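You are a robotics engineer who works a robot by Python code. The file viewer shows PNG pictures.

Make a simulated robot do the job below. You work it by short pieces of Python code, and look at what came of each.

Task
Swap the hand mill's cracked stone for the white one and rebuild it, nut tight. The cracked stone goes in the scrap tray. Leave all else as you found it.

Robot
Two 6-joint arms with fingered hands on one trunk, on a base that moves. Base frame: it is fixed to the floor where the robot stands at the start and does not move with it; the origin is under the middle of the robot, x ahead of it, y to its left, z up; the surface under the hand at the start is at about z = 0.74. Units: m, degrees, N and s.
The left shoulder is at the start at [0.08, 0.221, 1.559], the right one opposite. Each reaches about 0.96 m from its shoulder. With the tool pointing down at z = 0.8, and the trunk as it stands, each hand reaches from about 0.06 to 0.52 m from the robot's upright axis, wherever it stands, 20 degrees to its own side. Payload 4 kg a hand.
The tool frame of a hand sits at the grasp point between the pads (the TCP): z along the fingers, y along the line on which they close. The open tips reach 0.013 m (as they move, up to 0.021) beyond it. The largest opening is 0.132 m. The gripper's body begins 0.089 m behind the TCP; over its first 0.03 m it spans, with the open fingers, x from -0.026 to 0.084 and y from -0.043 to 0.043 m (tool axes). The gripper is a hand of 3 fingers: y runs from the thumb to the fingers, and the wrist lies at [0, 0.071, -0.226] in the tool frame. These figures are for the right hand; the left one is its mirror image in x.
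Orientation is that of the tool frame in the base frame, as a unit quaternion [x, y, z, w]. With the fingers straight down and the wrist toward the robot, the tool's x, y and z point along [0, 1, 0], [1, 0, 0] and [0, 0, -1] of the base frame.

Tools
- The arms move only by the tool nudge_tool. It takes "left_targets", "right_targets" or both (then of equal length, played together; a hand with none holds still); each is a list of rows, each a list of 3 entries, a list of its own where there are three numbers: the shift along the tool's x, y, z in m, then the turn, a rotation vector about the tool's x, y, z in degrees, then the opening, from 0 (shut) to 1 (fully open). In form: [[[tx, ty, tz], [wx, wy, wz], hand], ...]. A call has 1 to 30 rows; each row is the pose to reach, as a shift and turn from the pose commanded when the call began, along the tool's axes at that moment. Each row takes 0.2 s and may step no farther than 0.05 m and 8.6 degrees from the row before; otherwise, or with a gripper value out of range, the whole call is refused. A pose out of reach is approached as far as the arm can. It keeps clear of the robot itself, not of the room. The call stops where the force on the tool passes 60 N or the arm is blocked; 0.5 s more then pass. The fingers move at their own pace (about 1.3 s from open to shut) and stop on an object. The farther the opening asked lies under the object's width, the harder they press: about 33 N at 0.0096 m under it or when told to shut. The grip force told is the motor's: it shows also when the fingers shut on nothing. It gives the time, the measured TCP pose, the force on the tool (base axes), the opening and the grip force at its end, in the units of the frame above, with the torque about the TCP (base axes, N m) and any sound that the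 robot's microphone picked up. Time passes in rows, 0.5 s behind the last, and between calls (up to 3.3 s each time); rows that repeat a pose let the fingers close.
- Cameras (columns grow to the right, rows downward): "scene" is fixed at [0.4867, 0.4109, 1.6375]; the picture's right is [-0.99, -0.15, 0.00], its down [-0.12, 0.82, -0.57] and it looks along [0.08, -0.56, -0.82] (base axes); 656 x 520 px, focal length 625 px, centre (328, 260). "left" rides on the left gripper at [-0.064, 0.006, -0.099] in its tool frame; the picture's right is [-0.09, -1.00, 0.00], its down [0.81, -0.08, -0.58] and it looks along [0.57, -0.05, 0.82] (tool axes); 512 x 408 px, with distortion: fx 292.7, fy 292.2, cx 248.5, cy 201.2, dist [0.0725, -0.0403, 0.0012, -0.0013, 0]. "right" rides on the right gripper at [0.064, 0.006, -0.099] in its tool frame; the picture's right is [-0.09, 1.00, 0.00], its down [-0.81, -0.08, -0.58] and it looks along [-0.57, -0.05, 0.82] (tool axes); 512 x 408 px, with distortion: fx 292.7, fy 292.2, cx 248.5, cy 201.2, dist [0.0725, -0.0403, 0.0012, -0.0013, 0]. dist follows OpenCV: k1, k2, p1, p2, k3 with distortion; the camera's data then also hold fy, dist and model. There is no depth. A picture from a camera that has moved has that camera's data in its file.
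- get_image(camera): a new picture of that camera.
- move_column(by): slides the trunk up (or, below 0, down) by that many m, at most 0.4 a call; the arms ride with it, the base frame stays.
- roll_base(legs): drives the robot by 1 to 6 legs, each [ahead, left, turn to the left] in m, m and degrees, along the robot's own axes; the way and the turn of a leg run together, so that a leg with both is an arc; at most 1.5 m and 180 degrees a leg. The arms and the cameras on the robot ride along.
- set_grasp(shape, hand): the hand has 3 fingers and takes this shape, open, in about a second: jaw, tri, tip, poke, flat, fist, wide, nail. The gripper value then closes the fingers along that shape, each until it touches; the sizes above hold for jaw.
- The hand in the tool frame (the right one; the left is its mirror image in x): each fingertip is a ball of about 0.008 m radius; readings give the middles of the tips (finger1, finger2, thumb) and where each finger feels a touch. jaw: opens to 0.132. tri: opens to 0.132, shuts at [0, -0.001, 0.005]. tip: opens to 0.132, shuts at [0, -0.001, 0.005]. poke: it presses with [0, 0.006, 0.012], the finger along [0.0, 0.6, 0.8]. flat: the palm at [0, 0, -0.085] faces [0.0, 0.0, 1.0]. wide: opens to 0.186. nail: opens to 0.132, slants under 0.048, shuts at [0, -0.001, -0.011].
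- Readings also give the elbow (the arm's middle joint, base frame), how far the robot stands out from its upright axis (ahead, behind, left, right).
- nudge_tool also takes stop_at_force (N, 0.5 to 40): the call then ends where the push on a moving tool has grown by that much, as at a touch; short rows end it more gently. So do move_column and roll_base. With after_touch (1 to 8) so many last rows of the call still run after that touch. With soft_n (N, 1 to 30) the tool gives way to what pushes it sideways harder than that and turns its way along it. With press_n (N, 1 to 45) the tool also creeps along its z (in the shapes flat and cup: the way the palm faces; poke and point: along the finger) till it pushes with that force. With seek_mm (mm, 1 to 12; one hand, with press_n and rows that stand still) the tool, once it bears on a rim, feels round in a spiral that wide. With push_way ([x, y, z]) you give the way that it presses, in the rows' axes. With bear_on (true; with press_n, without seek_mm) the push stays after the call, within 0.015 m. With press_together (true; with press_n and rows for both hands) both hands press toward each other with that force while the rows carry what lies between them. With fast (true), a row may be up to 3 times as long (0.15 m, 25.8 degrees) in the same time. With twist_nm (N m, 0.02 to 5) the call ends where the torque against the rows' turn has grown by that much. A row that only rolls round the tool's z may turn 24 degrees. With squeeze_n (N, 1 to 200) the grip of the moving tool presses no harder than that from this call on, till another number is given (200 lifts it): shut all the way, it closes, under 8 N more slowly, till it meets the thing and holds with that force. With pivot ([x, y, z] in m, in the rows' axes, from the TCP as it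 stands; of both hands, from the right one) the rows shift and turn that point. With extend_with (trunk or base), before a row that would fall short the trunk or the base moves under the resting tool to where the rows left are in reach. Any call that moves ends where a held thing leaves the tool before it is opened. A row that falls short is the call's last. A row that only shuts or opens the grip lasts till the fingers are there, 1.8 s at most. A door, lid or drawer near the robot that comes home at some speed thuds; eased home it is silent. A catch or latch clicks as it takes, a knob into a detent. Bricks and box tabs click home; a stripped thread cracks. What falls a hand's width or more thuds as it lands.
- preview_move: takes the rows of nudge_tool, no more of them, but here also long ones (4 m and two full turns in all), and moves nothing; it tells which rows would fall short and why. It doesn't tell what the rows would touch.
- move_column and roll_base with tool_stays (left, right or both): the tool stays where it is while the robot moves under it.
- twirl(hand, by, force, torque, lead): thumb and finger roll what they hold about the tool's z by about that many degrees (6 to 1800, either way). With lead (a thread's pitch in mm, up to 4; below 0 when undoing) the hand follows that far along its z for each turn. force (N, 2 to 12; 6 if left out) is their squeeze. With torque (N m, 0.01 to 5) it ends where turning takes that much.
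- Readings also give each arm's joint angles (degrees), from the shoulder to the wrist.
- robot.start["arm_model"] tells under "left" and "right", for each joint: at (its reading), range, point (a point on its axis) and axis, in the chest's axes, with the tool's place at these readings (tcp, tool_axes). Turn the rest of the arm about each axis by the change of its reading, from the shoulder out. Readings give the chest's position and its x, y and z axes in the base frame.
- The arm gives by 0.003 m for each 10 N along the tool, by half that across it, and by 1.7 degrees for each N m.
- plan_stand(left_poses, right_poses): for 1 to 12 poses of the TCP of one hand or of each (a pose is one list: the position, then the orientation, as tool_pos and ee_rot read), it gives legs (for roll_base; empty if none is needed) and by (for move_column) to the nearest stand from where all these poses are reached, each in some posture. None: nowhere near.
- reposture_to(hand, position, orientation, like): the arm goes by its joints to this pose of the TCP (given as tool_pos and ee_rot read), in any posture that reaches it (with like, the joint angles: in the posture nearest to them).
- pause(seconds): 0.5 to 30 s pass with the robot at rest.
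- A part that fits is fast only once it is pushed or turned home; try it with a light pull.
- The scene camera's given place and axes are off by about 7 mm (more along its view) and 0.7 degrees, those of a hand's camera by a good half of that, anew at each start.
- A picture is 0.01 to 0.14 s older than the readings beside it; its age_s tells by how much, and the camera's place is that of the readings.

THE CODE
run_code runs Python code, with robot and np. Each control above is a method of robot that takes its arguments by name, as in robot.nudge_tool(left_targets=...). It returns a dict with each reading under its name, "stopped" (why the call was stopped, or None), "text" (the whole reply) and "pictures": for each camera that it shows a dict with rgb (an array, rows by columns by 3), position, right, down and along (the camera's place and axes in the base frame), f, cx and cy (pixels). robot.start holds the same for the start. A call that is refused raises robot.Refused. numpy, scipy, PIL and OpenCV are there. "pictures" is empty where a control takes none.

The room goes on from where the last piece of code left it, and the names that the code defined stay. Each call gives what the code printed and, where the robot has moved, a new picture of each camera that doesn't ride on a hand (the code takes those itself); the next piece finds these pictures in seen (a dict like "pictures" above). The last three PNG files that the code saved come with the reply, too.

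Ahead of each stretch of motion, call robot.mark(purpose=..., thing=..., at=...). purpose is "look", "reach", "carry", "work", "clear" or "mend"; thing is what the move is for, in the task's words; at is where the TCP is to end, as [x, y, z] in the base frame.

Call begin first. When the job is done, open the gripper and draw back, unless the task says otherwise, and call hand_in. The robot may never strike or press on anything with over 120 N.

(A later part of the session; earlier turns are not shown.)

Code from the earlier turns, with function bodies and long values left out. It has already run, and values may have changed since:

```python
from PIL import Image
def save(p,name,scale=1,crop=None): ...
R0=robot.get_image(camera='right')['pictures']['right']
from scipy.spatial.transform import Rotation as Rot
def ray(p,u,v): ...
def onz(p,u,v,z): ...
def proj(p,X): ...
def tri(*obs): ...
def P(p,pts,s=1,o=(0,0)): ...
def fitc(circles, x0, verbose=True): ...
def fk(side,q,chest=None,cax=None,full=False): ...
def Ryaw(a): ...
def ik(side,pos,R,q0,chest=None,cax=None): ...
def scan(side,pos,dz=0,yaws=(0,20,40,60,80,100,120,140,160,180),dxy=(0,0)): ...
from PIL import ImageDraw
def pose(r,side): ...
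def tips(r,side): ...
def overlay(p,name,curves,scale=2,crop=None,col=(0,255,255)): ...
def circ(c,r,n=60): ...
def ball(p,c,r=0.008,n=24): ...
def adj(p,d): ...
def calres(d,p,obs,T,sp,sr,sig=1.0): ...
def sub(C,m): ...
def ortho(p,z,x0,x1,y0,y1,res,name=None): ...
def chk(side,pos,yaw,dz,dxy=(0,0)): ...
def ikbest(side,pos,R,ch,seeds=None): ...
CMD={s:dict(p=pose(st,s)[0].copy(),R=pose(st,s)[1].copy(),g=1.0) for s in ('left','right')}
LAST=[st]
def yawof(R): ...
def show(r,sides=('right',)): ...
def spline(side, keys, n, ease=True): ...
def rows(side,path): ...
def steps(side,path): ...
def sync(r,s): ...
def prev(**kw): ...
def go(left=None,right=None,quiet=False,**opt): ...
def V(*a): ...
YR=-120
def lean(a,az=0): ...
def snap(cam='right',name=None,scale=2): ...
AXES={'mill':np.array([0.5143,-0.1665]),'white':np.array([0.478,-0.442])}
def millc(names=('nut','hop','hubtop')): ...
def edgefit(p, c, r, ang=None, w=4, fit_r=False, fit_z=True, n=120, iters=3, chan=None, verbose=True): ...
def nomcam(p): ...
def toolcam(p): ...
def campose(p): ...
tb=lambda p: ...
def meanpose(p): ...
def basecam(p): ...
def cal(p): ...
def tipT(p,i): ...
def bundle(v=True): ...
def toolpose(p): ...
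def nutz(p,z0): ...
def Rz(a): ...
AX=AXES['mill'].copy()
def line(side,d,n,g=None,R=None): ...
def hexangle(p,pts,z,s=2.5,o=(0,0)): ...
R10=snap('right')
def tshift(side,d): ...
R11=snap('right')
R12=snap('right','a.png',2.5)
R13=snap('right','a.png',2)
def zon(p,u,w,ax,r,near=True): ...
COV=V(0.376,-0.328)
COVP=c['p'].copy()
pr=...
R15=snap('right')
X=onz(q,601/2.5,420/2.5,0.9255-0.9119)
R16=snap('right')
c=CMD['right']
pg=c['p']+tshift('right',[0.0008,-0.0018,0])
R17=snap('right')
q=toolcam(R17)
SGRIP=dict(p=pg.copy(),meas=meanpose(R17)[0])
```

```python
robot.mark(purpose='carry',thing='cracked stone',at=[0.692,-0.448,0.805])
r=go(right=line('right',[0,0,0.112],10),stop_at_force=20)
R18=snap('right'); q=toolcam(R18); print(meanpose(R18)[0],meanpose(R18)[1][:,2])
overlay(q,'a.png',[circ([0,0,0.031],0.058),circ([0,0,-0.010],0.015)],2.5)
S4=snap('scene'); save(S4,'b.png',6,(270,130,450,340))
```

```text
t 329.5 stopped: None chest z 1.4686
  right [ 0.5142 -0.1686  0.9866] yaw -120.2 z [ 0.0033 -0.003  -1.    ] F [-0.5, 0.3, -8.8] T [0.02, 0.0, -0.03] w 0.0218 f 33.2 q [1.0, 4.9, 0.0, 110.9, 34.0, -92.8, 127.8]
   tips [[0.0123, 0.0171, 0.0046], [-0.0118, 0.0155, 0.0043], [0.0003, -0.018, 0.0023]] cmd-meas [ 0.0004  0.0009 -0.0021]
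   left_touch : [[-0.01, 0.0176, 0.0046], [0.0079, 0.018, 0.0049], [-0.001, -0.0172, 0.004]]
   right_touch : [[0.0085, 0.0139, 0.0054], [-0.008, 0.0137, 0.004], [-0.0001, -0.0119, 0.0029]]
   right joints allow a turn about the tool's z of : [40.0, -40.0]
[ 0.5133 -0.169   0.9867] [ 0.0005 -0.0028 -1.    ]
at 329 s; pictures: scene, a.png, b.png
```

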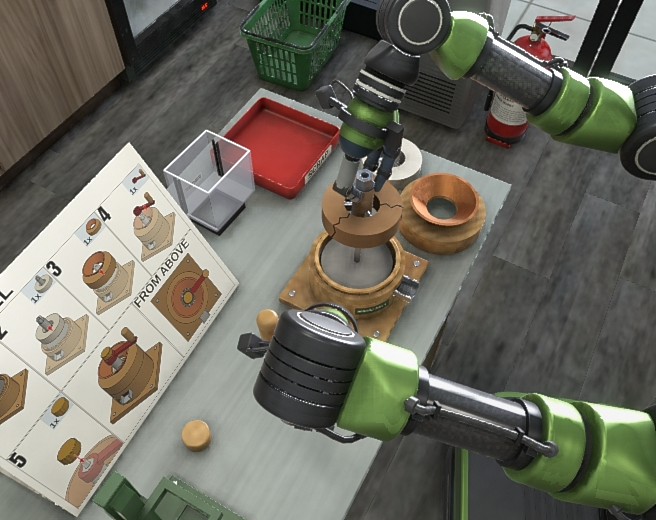

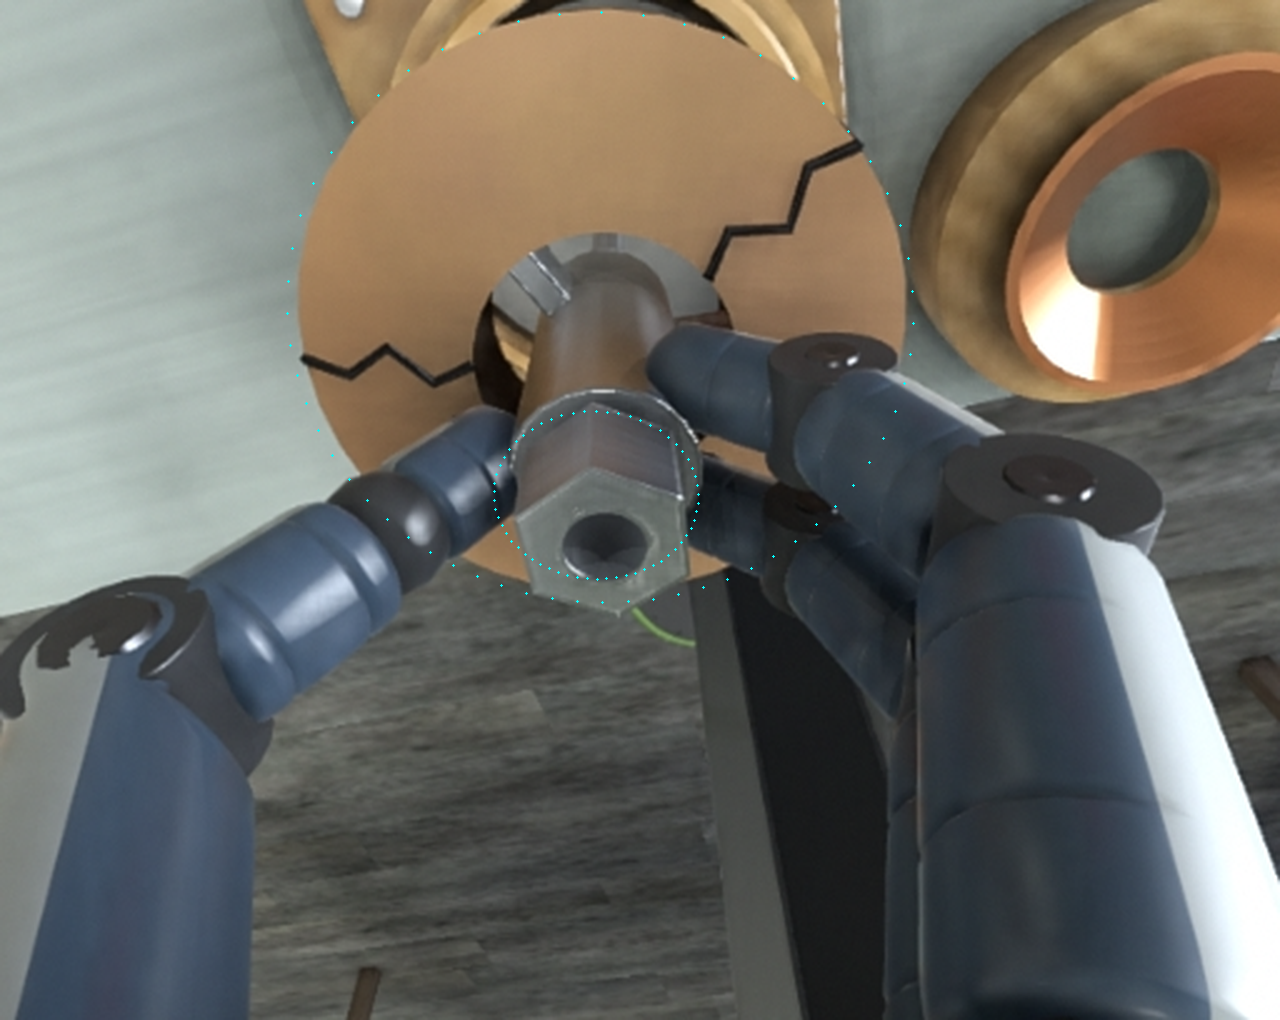

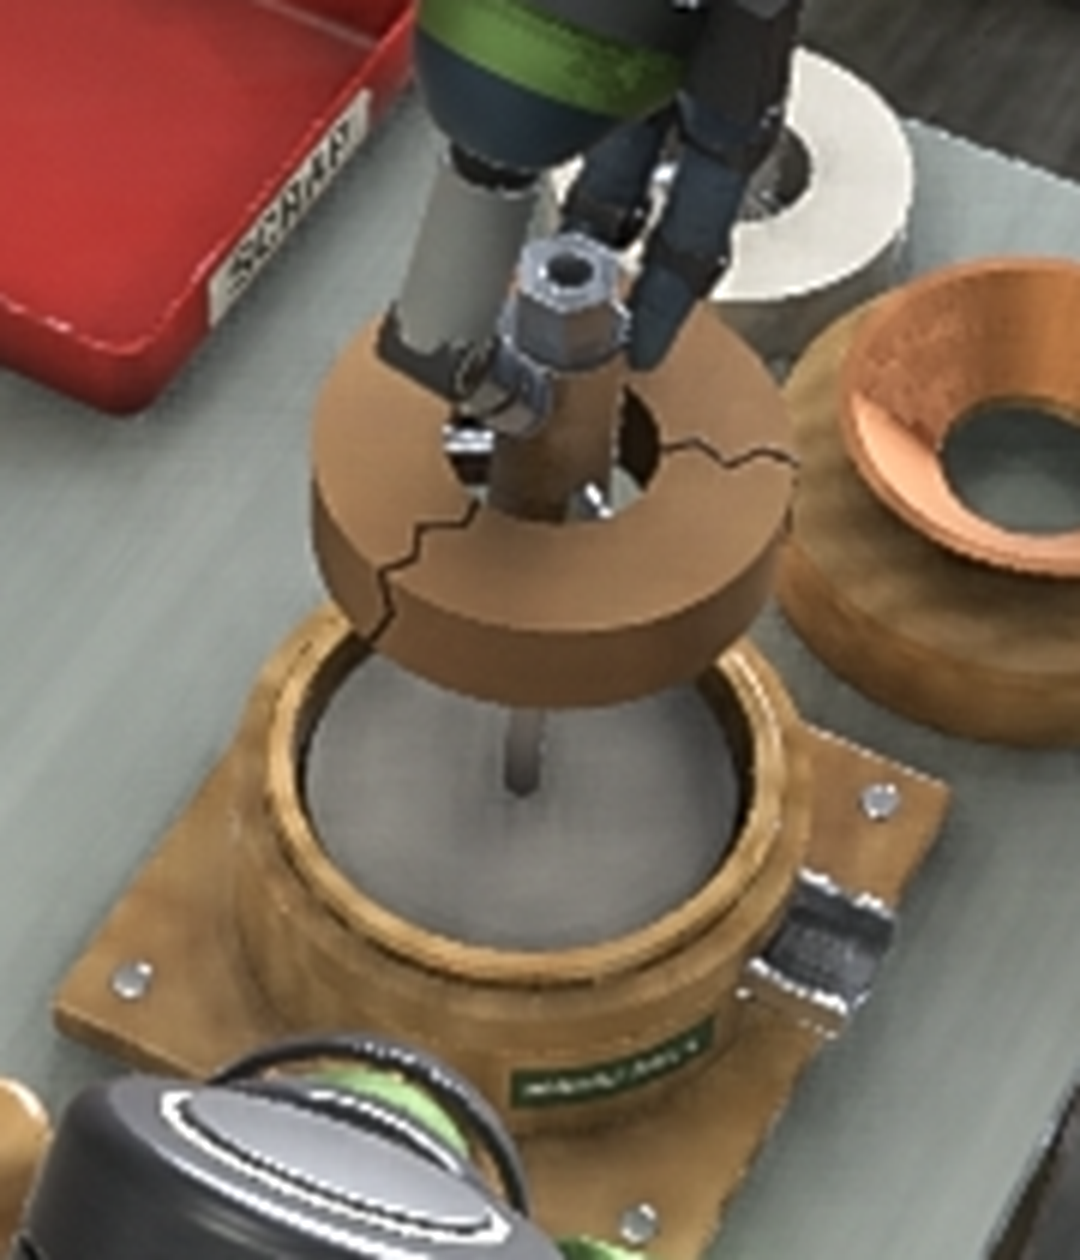

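```python
Sc=cal(S4)
for n,(u,w) in dict(a=(413,262),b=(500,303),c=(415,385),d=(328,342)).items(): print(n,tri((Sc,u/2,w/2),(cal(R0),920/2.5,430/2.5)),onz(Sc,u/2,w/2,0.87))
TR=V(0.692,-0.448)
im=Image.fromarray(ortho(Sc,0.771,0.54,0.88,-0.64,-0.26,0.0004));d=ImageDraw.Draw(im)
for X in np.vstack([circ([*TR,0],0.058,120),[[*TR,0]]]):
    x,y=(-0.26-X[1])/0.0004,(0.88-X[0])/0.0004; d.ellipse([x-1,y-1,x+1,y+1],fill=(0,255,255))
im.save('a.png')
overlay(cal(R0),'b.png',[circ([*TR,0.743],0.058,120)],4,(230,150,450,340))
c=CMD['right'];p0=c['p']
pr=spline('right',[(0.15,p0+[0.01,-0.018,0.003],Ryaw(-126),0),(0.55,V(0.625,-0.36,0.95),Ryaw(-158),0),(0.8,V(0.682,-0.44,0.885),Ryaw(-176),0),(1,V(*TR,0.85),Ryaw(-180),0)],18)
prev(right=pr)
prev(right=pr+[(V(*TR,0.83),Ryaw(-180),0),(V(*TR,0.805),Ryaw(-180),0)])
```

```text
a (array([ 0.6752, -0.1769,  1.0328]), [0.0572, 0.0572]) [ 0.8039 -0.3619  0.87  ]
b (array([ 0.6684, -0.2225,  0.9583]), [0.0239, 0.0239]) [ 0.7182 -0.3244  0.87  ]
c (array([ 0.8496, -0.4759,  0.5422]), [0.0346, 0.0346]) [ 0.7668 -0.2238  0.87  ]
d (array([ 0.7608, -0.2524,  0.8777]), [0.0806, 0.0806]) [ 0.8499 -0.259   0.87  ]
right steps (np.float64(0.042130861293705635), np.float64(6.121253275489185))
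every row is in reach
right fingertips at the last pose, as now bent (base frame): [[0.675, -0.46, 0.847], [0.676, -0.436, 0.848], [0.71, -0.448, 0.849]]
right steps (np.float64(0.042130861293705635), np.float64(6.121253275489185))
right hand would fall short: row 20 (row 20: the arm is stretched; short by 0.014 m and 0.0 degrees; the last pose is in reach with the trunk moved by -0.15 m; with extend_with the robot looks for a place from which the rows are in reach)
right fingertips at the last pose, as now bent (base frame): [[0.675, -0.46, 0.802], [0.676, -0.436, 0.803], [0.71, -0.448, 0.804]]
at 329 s; pictures: scene, a.png, b.png
```

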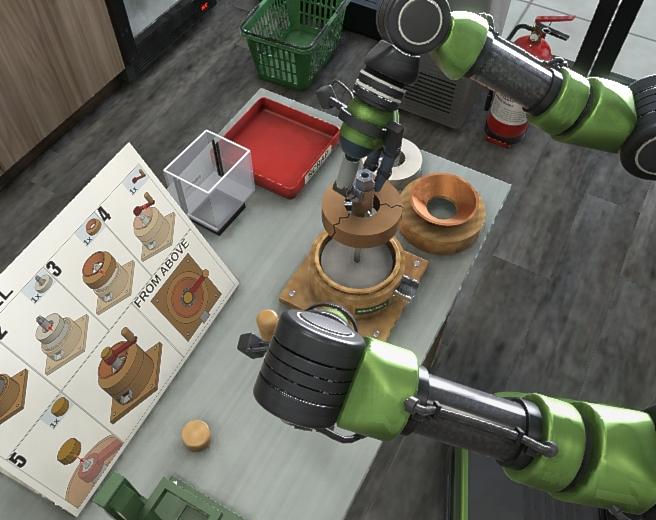

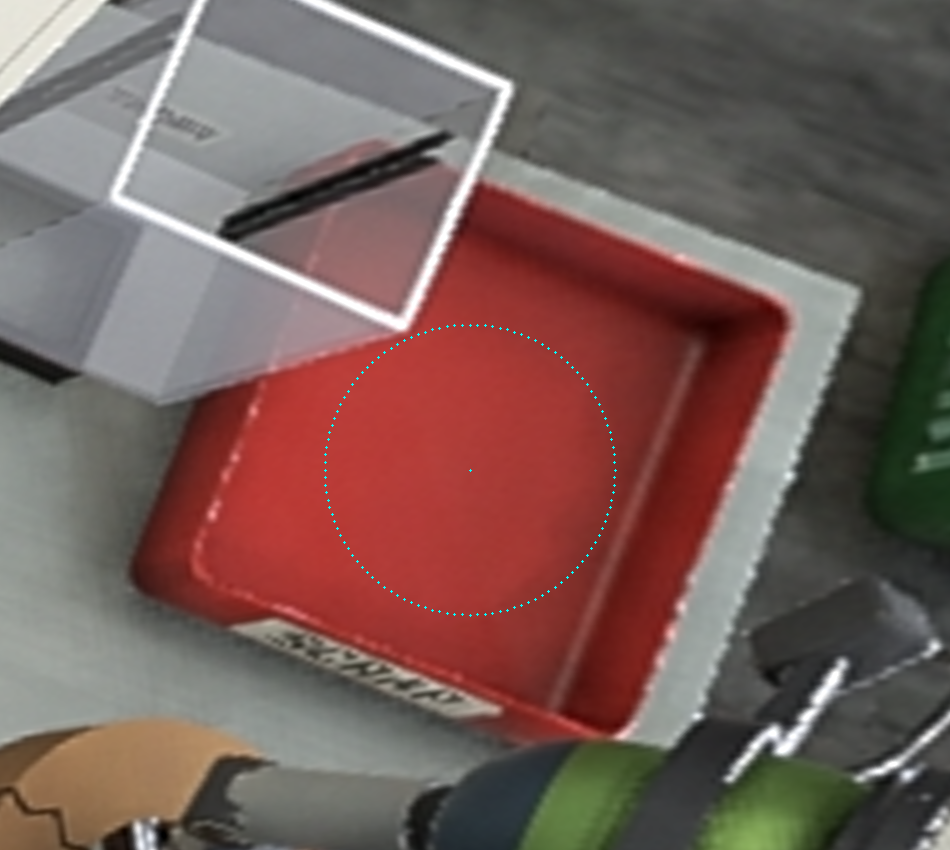

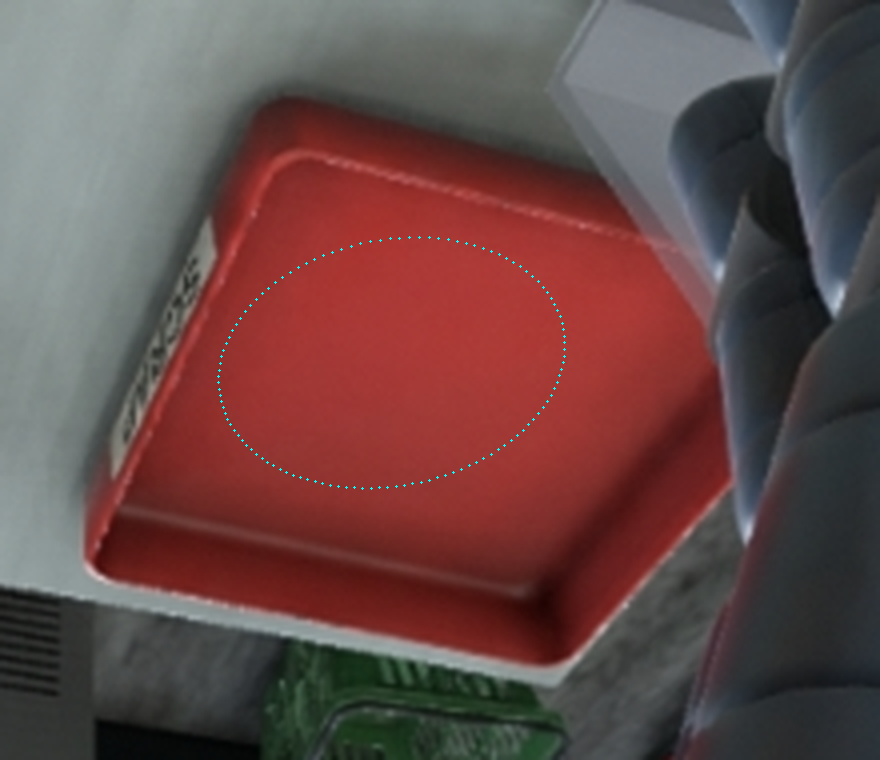

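```python
pr=spline('right',[(0.15,p0+[0.007,-0.02,0.003],Ryaw(-126),0),(0.55,V(0.605,-0.365,0.95),Ryaw(-158),0),(0.8,V(0.675,-0.44,0.885),Ryaw(-176),0),(1,V(*TR,0.848),Ryaw(-180),0)],19)
print(steps('right',pr))
r=go(right=pr)
R19=snap('right','a.png',2)
```

```text
(np.float64(0.03853352485948573), np.float64(5.807623169100309))
t 333.7 stopped: None chest z 1.4691
  right [ 0.6919 -0.4476  0.8501] yaw -179.9 z [ 0.0014 -0.0014 -1.    ] F [-0.9, -0.1, -9.7] T [0.01, 0.0, -0.03] w 0.0218 f 32.7 q [22.8, 37.6, 0.0, 39.0, 22.4, -40.7, 144.6]
   tips [[0.0123, 0.0171, 0.0046], [-0.0118, 0.0155, 0.0043], [0.0003, -0.018, 0.0023]] cmd-meas [ 0.0001 -0.0004 -0.0021]
   left_touch : [[-0.0103, 0.0179, 0.0043], [0.0082, 0.0175, 0.0045], [-0.0019, -0.017, 0.0049]]
   right_touch : [[0.0078, 0.0139, 0.0054], [-0.0084, 0.0123, 0.0042], [0.0001, -0.0123, 0.0029]]
   right joints allow a turn about the tool's z of : [10.0, -20.0]
at 334 s; pictures: scene, a.png
```

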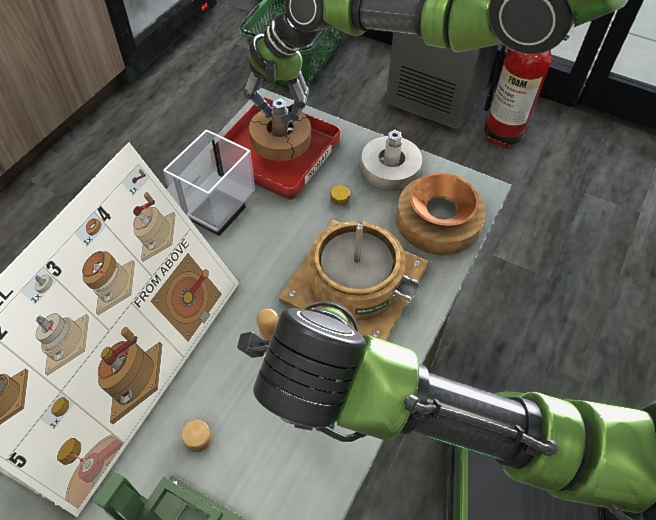

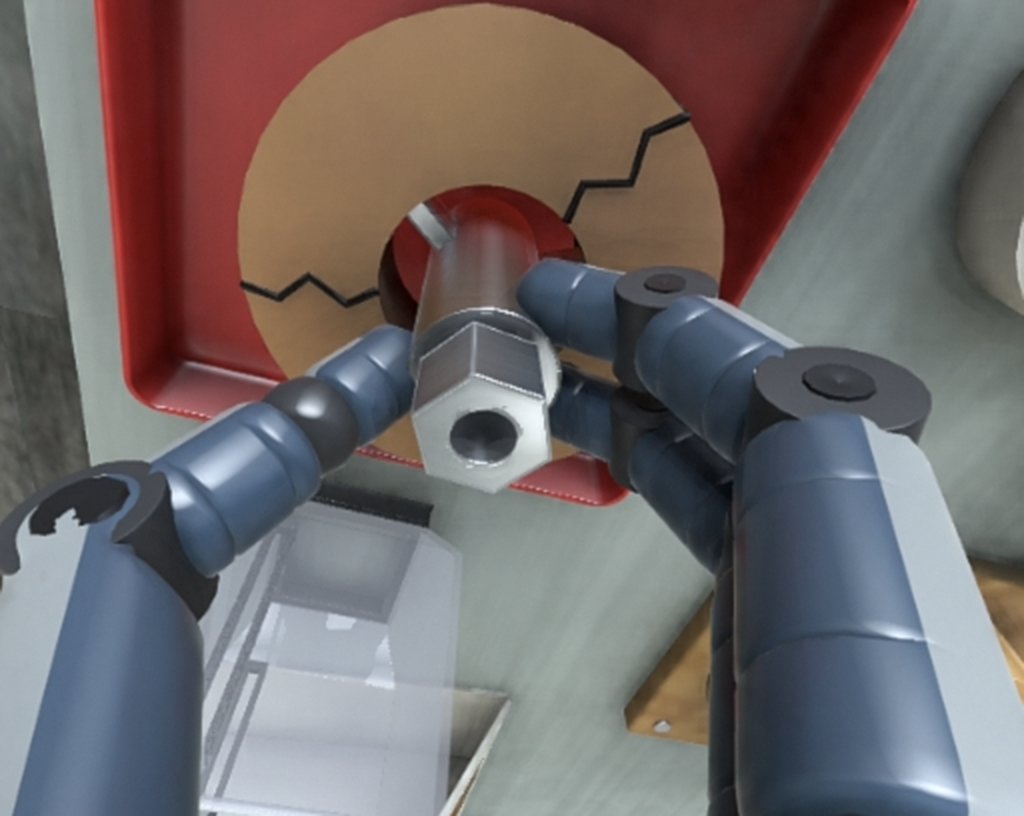

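```python
S5=snap('scene')
z0=r['chest position'][2]
r=robot.move_column(by=-0.052,stop_at_force=6); LAST[0]=r
dz=r['chest position'][2]-z0
for s in CMD: CMD[s]['p']=CMD[s]['p']+[0,0,dz]
show(r,('left','right')); print(dz)
R20=snap('right','a.png',2)
```

```text
t 337.0 stopped: the force on the tool changed by as much as was asked; the commanded pose is now the measured one chest z 1.4286
  left [0.5283 0.1303 0.9117] yaw 88.2 z [ 0.002  0.002 -1.   ] F [0.1, 0.1, -2.0] T [0.07, 0.03, -0.01] w 0.0303 f 25.2 q [-2.5, 11.1, 0.0, 97.5, 41.3, -103.5, 102.4]
   tips [[-0.0116, 0.0221, 0.0035], [0.0115, 0.0213, 0.0049], [-0.0005, -0.0235, 0.0043]] cmd-meas [ 0.0017 -0.0003  0.0028]
  right [ 0.6917 -0.4482  0.8097] yaw -179.8 z [-0.0028 -0.0057 -1.    ] F [-0.1, 1.3, -7.0] T [-0.03, 0.09, -0.01] w 0.022 f 33.0 q [22.8, 37.6, 0.0, 39.1, 22.0, -41.1, 144.9]
   tips [[0.0123, 0.0171, 0.0046], [-0.0118, 0.0155, 0.0043], [0.0003, -0.018, 0.0023]] cmd-meas [ 0.0003  0.0002 -0.0022]
   left_touch : [[-0.0096, 0.0167, 0.004], [0.0078, 0.0182, 0.0049], [-0.0004, -0.0168, 0.0042]]
   right_touch : [[0.0081, 0.0122, 0.0051], [-0.0083, 0.0137, 0.0043], [-0.0005, -0.0119, 0.0035]]
-0.04049999999999998
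at 337 s; pictures: scene, a.png
```

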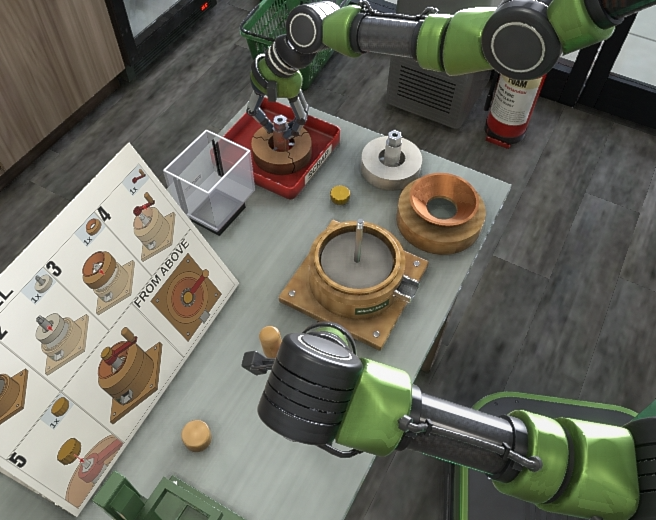

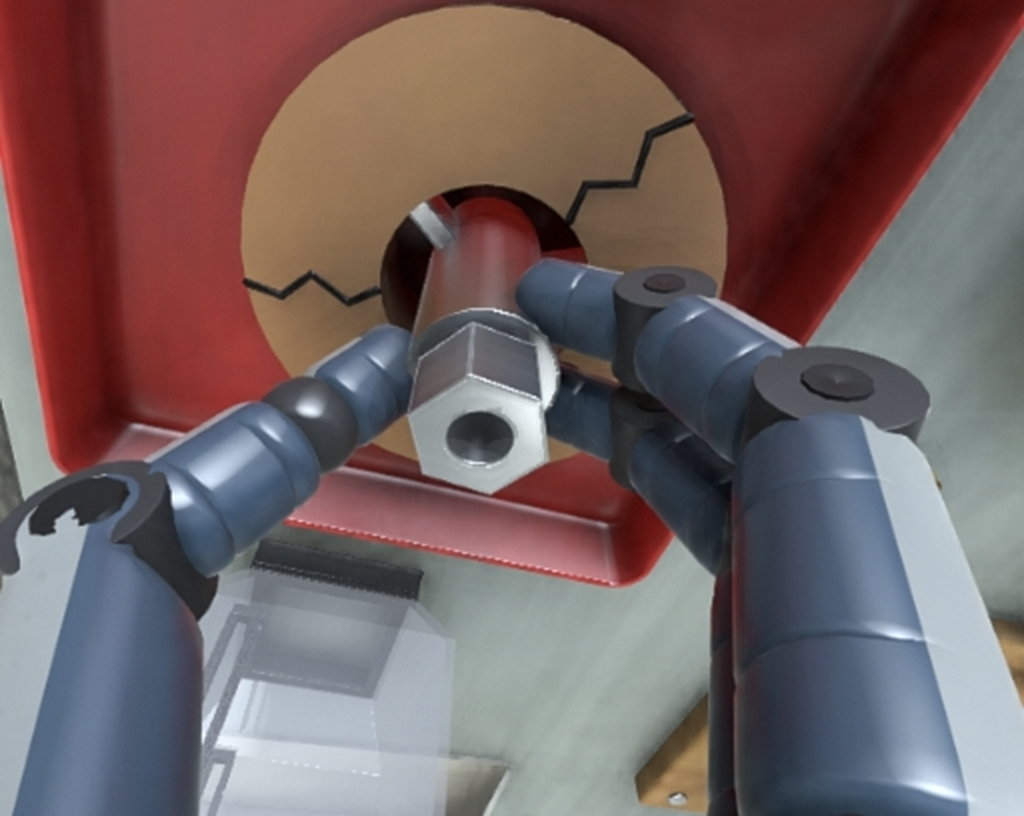

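```python
sync(r,'right'); sync(r,'left')
c=CMD['right']; pg=c['p']+[0,0,-0.002]
robot.mark(purpose='clear',thing='cracked stone',at=[0.692,-0.448,0.85])
r=go(right=[(pg,c['R'],0.0),(pg,c['R'],0.38),(pg,c['R'],0.38)])
z0=r['chest position'][2]
r=robot.move_column(by=0.04); LAST[0]=r
dz=r['chest position'][2]-z0
for s in CMD: CMD[s]['p']=CMD[s]['p']+[0,0,dz]
show(r,('left','right'))
R21=snap('right','a.png',2)
WX=AXES['white'].copy()
c=CMD['right']
pr=spline('right',[(0.25,V(0.675,-0.448,0.872),Ryaw(-170),0.38),(0.65,V(0.56,-0.447,0.878),Ryaw(-138),0.38),(1,V(*WX,0.855),Ryaw(YR),0.38)],14)
prev(right=pr)
```

```text
t 339.2 stopped: None chest z 1.4287
  right [ 0.6903 -0.4497  0.8083] yaw -179.8 z [-0.0014 -0.0042 -1.    ] F [0.1, -0.5, 0.3] T [0.04, -0.01, -0.02] w 0.0508 f 0.0 q [22.8, 37.7, 0.0, 38.5, 22.5, -40.4, 144.4]
   tips [[0.0117, 0.0332, 0.0053], [-0.0121, 0.0341, 0.0045], [0.0005, -0.0344, 0.0042]] cmd-meas [ 0.0014  0.0015 -0.0006]
   left_mean force : [-0.02, -0.33, -1.38]
   left_touch : [[-0.0097, 0.0172, 0.0035], [0.0084, 0.0184, 0.0055], [-0.0009, -0.0171, 0.0041]]
   right_mean force : [-0.22, -0.28, 0.05]
   right joints allow a turn about the tool's z of : [10.0, -20.0]
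t 340.2 stopped: None chest z 1.4682
  left [0.527  0.1309 0.9537] yaw 88.2 z [ 0.004   0.0019 -1.    ] F [0.5, 1.0, -1.0] T [0.04, 0.06, 0.01] w 0.0303 f 25.1 q [-2.5, 11.1, 0.0, 97.3, 41.3, -103.4, 102.3]
   tips [[-0.0116, 0.0221, 0.0035], [0.0115, 0.0213, 0.0049], [-0.0005, -0.0235, 0.0043]] cmd-meas [ 0.0013 -0.0006 -0.0025]
  right [ 0.6911 -0.4481  0.8483] yaw -179.8 z [-0.0014 -0.0042 -1.    ] F [1.1, -0.4, 0.0] T [0.02, -0.02, 0.01] w 0.0508 f 0.0 q [22.8, 37.8, 0.0, 38.3, 22.5, -40.4, 144.3]
   tips [[0.0117, 0.0332, 0.0053], [-0.0121, 0.0341, 0.0045], [0.0005, -0.0344, 0.0042]] cmd-meas [ 0.0006 -0.0001 -0.0011]
   left_touch : [[-0.01, 0.0171, 0.0043], [0.0077, 0.0181, 0.0045], [-0.0021, -0.0169, 0.0035]]
right steps (np.float64(0.030224190703685313), np.float64(8.102851108445147))
every row is in reach
right fingertips at the last pose, as now bent (base frame): [[0.469, -0.481, 0.85], [0.448, -0.47, 0.85], [0.492, -0.417, 0.851]]
at 340 s; pictures: scene, a.png
```

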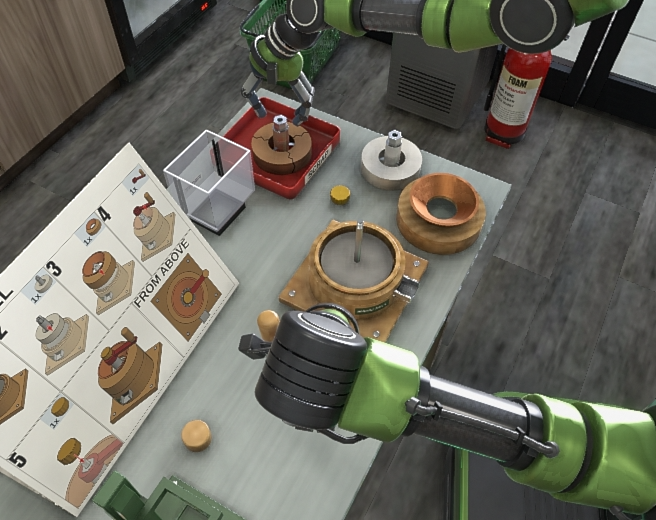

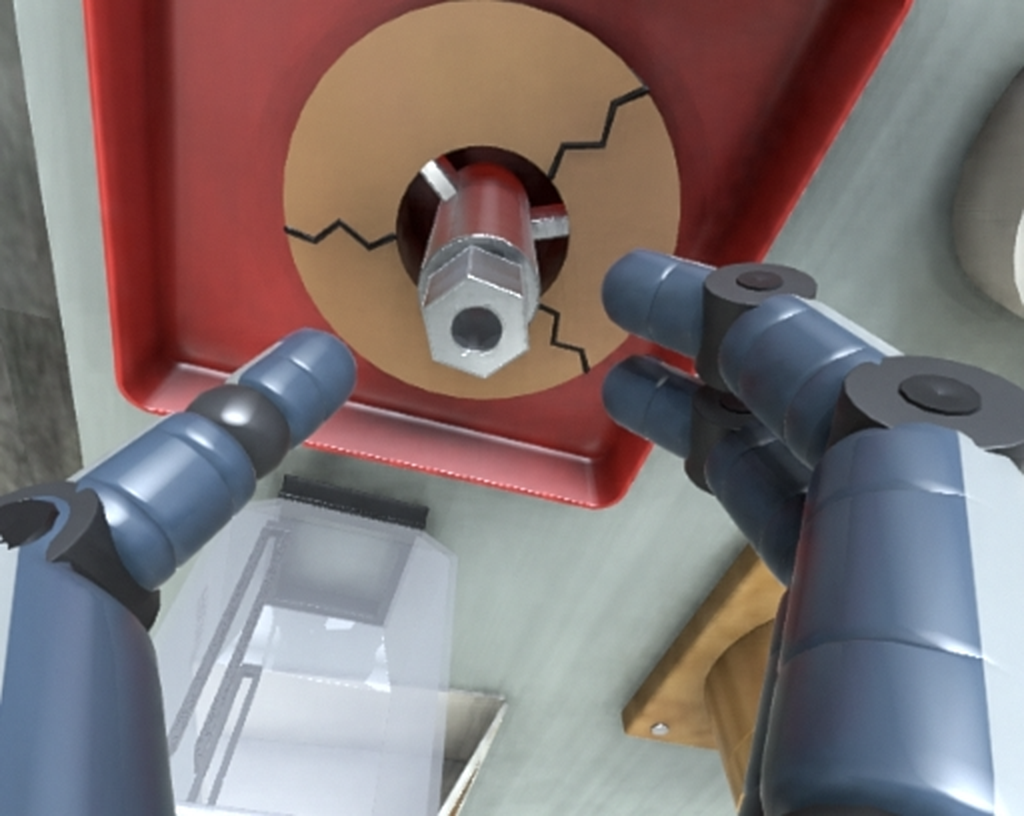

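```python
robot.mark(purpose='reach',thing='white stone',at=[WX[0],WX[1],0.802])
r=go(right=pr)
R22=snap('right'); q=toolcam(R22)
cs,_,_=edgefit(q,[0,0,0.086],0.058,w=5,ang=[(-100,100)])
ch,_,_=edgefit(q,[0,0,0.086],0.0257,w=5,ang=[(-100,100)])
print(meanpose(R22)[0],meanpose(R22)[1][:,2])
overlay(q,'a.png',[circ(cs,0.058),circ([cs[0],cs[1],cs[2]-0.058],0.0057)],2.5)
```

```text
t 344.2 stopped: None chest z 1.4683
  right [ 0.475  -0.4462  0.8569] yaw -120.1 z [ 0.0039 -0.001  -1.    ] F [-0.8, 0.5, 0.0] T [0.01, 0.02, -0.03] w 0.0508 f 0.1 q [38.8, 11.8, 0.0, 80.3, 40.0, -97.0, 84.5]
   tips [[0.0117, 0.0332, 0.0053], [-0.0121, 0.0341, 0.0045], [0.0005, -0.0344, 0.0042]] cmd-meas [ 0.0009 -0.0002 -0.0019]
   left_touch : [[-0.0099, 0.0167, 0.0036], [0.0082, 0.0176, 0.0047], [-0.0013, -0.0187, 0.0042]]
   right joints allow a turn about the tool's z of : [80.0, -30.0]
c [-0.0002 -0.0015  0.087 ] r 0.0580 med px 0.24 n 64
c [ 0.0002 -0.0014  0.0857] r 0.0257 med px 0.17 n 67
[ 0.4744 -0.4464  0.8574] [ 0.0025 -0.0003 -1.    ]
at 344 s; pictures: scene, a.png
```

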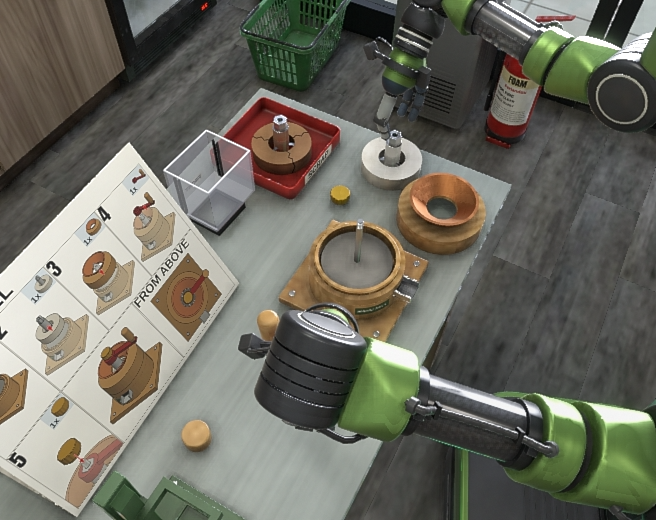

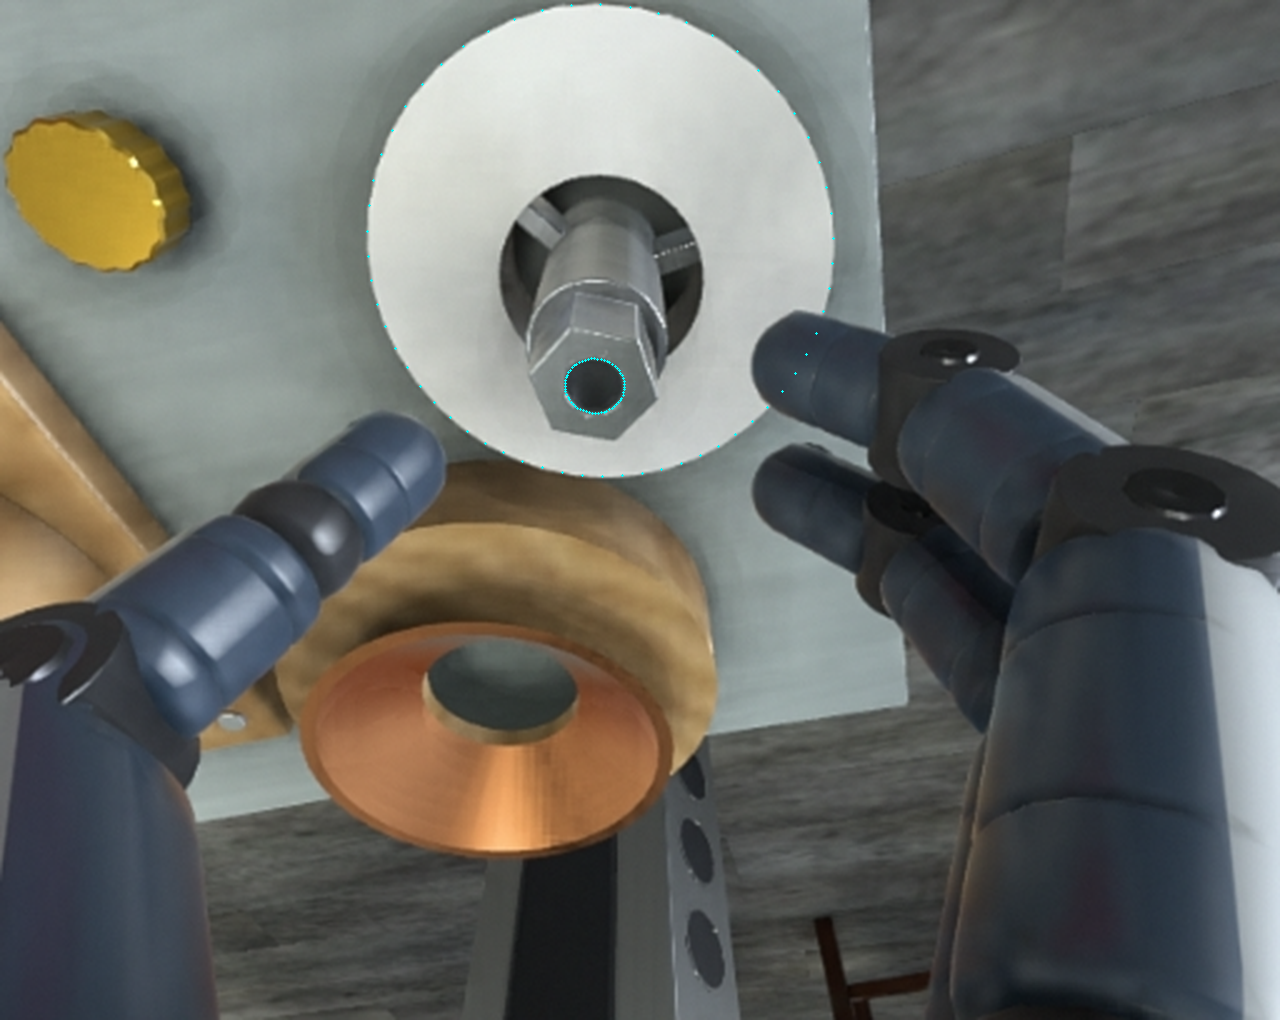

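```python
c=CMD['right']
r=go(right=spline('right',[(1,c['p']+tshift('right',[-0.0003,-0.0015,0.0555]),c['R'],0.3)],6))
R23=snap('right'); q=toolcam(R23)
cs,_,_=edgefit(q,[0,0,0.031],0.058,w=5,ang=[(-75,75)])
ch,_,_=edgefit(q,[0,0,0.031],0.0257,w=5,ang=[(-75,75)],fit_z=False)
cb,_,_=edgefit(q,[0,0,-0.027],0.0057,w=5,fit_z=False)
overlay(q,'a.png',[circ(cs,0.058),circ(cb,0.0057)],2.5)
q=toolcam(R17); edgefit(q,[0,0,0.031],0.058,w=4,ang=[(-75,75)],fit_z=True,chan=(1,1,1));edgefit(q,[0,0,0.031],0.0257,w=5,ang=[(-60,75)],fit_z=False)
q=toolcam(R18); edgefit(q,[0,0,0.031],0.058,w=4,ang=[(-75,75)],fit_z=True);edgefit(q,[0,0,-0.025],0.0057,w=6,fit_z=False);
```

```text
t 345.7 stopped: None chest z 1.4683
  right [ 0.4751 -0.4447  0.8016] yaw -120.1 z [ 0.0019 -0.0005 -1.    ] F [-1.3, 0.1, -0.7] T [-0.01, 0.05, -0.02] w 0.0408 f 0.1 q [38.6, 13.3, 0.0, 68.7, 39.6, -89.1, 78.3]
   tips [[0.0126, 0.0281, 0.0046], [-0.012, 0.0275, 0.0049], [0.0004, -0.029, 0.0037]] cmd-meas [ 0.0013 -0.0003 -0.0021]
   left_touch : [[-0.0103, 0.0169, 0.0033], [0.0091, 0.0172, 0.005], [-0.0013, -0.0178, 0.0038]]
   right joints allow a turn about the tool's z of : [80.0, -260.0]
c [0.0002 0.0005 0.0301] r 0.0580 med px 0.22 n 50
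c [0.0002 0.0004 0.031 ] r 0.0257 med px 0.24 n 50
c [-0.0006  0.0002 -0.027 ] r 0.0057 med px 0.30 n 120
c [0.0002 0.0007 0.0333] r 0.0580 med px 0.23 n 49
c [0.001  0.0008 0.031 ] r 0.0257 med px 0.23 n 44
c [0.0001 0.0003 0.0362] r 0.0580 med px 0.26 n 48
c [-0.0011 -0.0023 -0.025 ] r 0.0057 med px 0.74 n 80
at 346 s; pictures: scene, a.png
```

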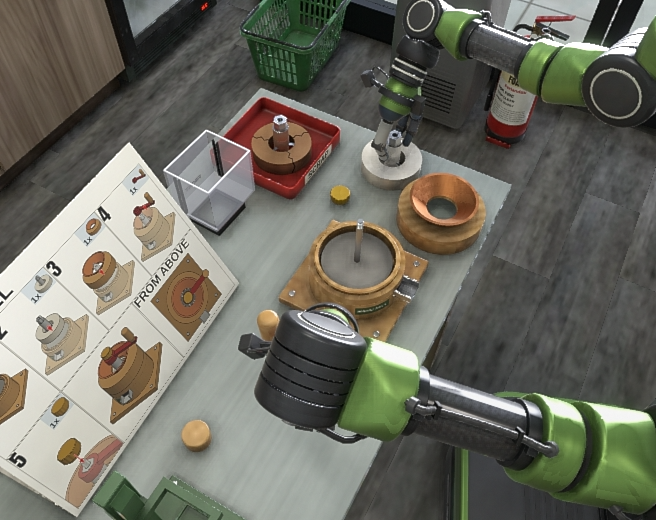

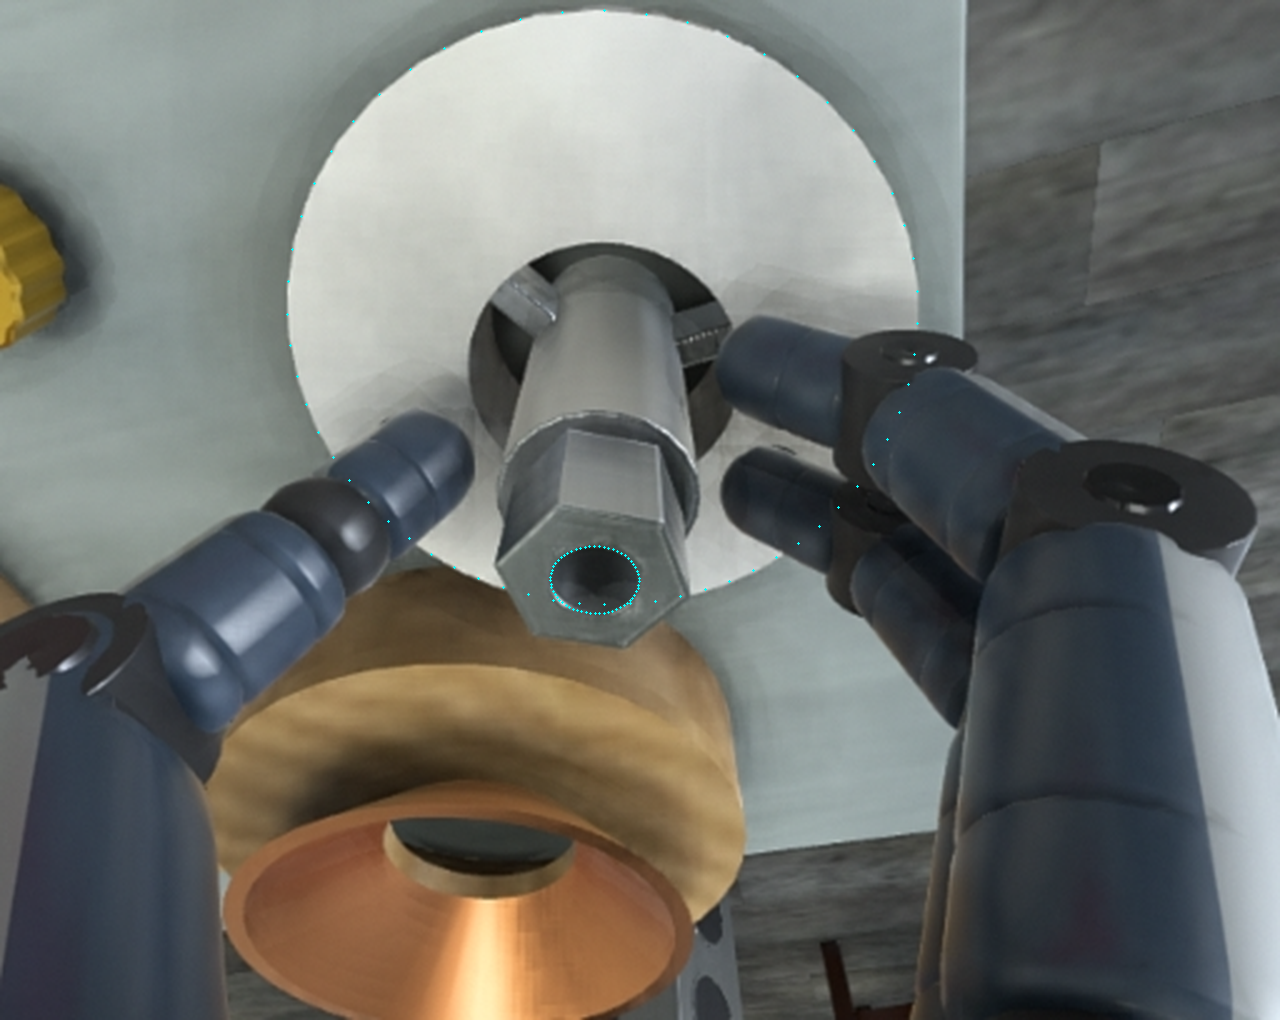

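```python
c=CMD['right']
r=go(right=[(c['p'],c['R'],0.0)]*5,squeeze_n=40)
R24=snap('right')
robot.mark(purpose='carry',thing='white stone',at=[AX[0],AX[1],0.871])
c['p']=meanpose(R24)[0]; p0=c['p'].copy()
pr=spline('right',[(0.2,p0+[0,0,0.035],c['R'],0),(0.42,V(0.483,-0.41,0.92),c['R'],0),(0.72,V(0.503,-0.26,0.99),c['R'],0),(1,V(0.5137,-0.168,0.988),c['R'],0)],20)
print(steps('right',pr))
for p,R,g in pr: print(p,'dist %.3f cover %.3f bottom %.3f'%(np.linalg.norm(p[:2]-AX),np.linalg.norm(p[:2]-COV),p[2]-0.064))
if r['right_finger_force']>20:
    r=go(right=pr)
R25=snap('right','a.png',2.5); S6=snap('scene'); save(S6,'b.png',6,(270,130,450,340))
```

```text
t 348.0 stopped: None chest z 1.4683
  right [ 0.476  -0.4453  0.7995] yaw -119.9 z [ 0.0009 -0.0044 -1.    ] F [0.9, 2.5, 0.5] T [-0.11, 0.05, 0.12] w 0.023 f 33.1 q [38.5, 13.3, 0.0, 68.6, 39.5, -89.0, 78.1]
   tips [[0.0123, 0.0177, 0.0041], [-0.0122, 0.0164, 0.0032], [0.0002, -0.0178, 0.0027]] cmd-meas [0.0004 0.0003 0.    ]
   left_mean force : [0.13, 0.04, -1.19]
   left_touch : [[-0.0098, 0.0167, 0.0041], [0.0074, 0.0171, 0.0054], [-0.0008, -0.0182, 0.0039]]
   right_mean force : [-0.06, 0.51, 0.04]
   right_touch : [[0.0093, 0.0141, 0.0037], [-0.0087, 0.0113, 0.0051], [0.0009, -0.0122, 0.0026]]
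   right joints allow a turn about the tool's z of : [80.0, -260.0]
(np.float64(0.03999358683821956), np.float64(0.0))
[ 0.4757 -0.4448  0.8027] dist 0.279 cover 0.154 bottom 0.739
[ 0.4757 -0.4448  0.8074] dist 0.279 cover 0.154 bottom 0.743
[ 0.4757 -0.4448  0.8144] dist 0.279 cover 0.154 bottom 0.750
[ 0.4757 -0.4448  0.824 ] dist 0.279 cover 0.154 bottom 0.760
[ 0.4757 -0.4447  0.8358] dist 0.279 cover 0.154 bottom 0.772
[ 0.4764 -0.4414  0.8539] dist 0.276 cover 0.151 bottom 0.790
[ 0.4784 -0.4327  0.8786] dist 0.267 cover 0.146 bottom 0.815
[ 0.481  -0.4202  0.9046] dist 0.254 cover 0.140 bottom 0.841
[ 0.4838 -0.4052  0.9253] dist 0.239 cover 0.133 bottom 0.861
[ 0.4876 -0.3798  0.945 ] dist 0.213 cover 0.123 bottom 0.881
[ 0.4922 -0.3456  0.9639] dist 0.178 cover 0.118 bottom 0.900
[ 0.4969 -0.3089  0.9792] dist 0.142 cover 0.122 bottom 0.915
[ 0.501  -0.276   0.9883] dist 0.108 cover 0.135 bottom 0.924
[ 0.5041 -0.2514  0.99  ] dist 0.084 cover 0.149 bottom 0.926
[ 0.5066 -0.2308  0.99  ] dist 0.063 cover 0.163 bottom 0.926
[ 0.5087 -0.2128  0.9898] dist 0.045 cover 0.176 bottom 0.926
[ 0.5105 -0.1976  0.9895] dist 0.029 cover 0.187 bottom 0.926
[ 0.5119 -0.1851  0.9891] dist 0.017 cover 0.197 bottom 0.925
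[ 0.5129 -0.1753  0.9886] dist 0.007 cover 0.205 bottom 0.925
[ 0.5137 -0.168   0.988 ] dist 0.000 cover 0.211 bottom 0.924
t 352.7 stopped: None chest z 1.4677
  right [ 0.5139 -0.1686  0.9888] yaw -120.1 z [ 0.0019 -0.0005 -1.    ] F [0.1, -0.2, -9.6] T [-0.02, 0.01, -0.01] w 0.023 f 32.7 q [1.2, 5.2, 0.0, 111.2, 34.3, -93.3, 128.0]
   tips [[0.0121, 0.0186, 0.0041], [-0.0122, 0.0164, 0.0032], [0.0002, -0.0178, 0.0027]] cmd-meas [-0.0002  0.0006 -0.0008]
   left_touch : [[-0.0109, 0.0169, 0.0046], [0.008, 0.0166, 0.0049], [-0.0001, -0.0176, 0.0039]]
   right_touch : [[0.0079, 0.0144, 0.0039], [-0.0092, 0.0118, 0.0034], [0.0011, -0.0135, 0.0024]]
   right joints allow a turn about the tool's z of : [40.0, -30.0]
at 353 s; pictures: scene, a.png, b.png
```

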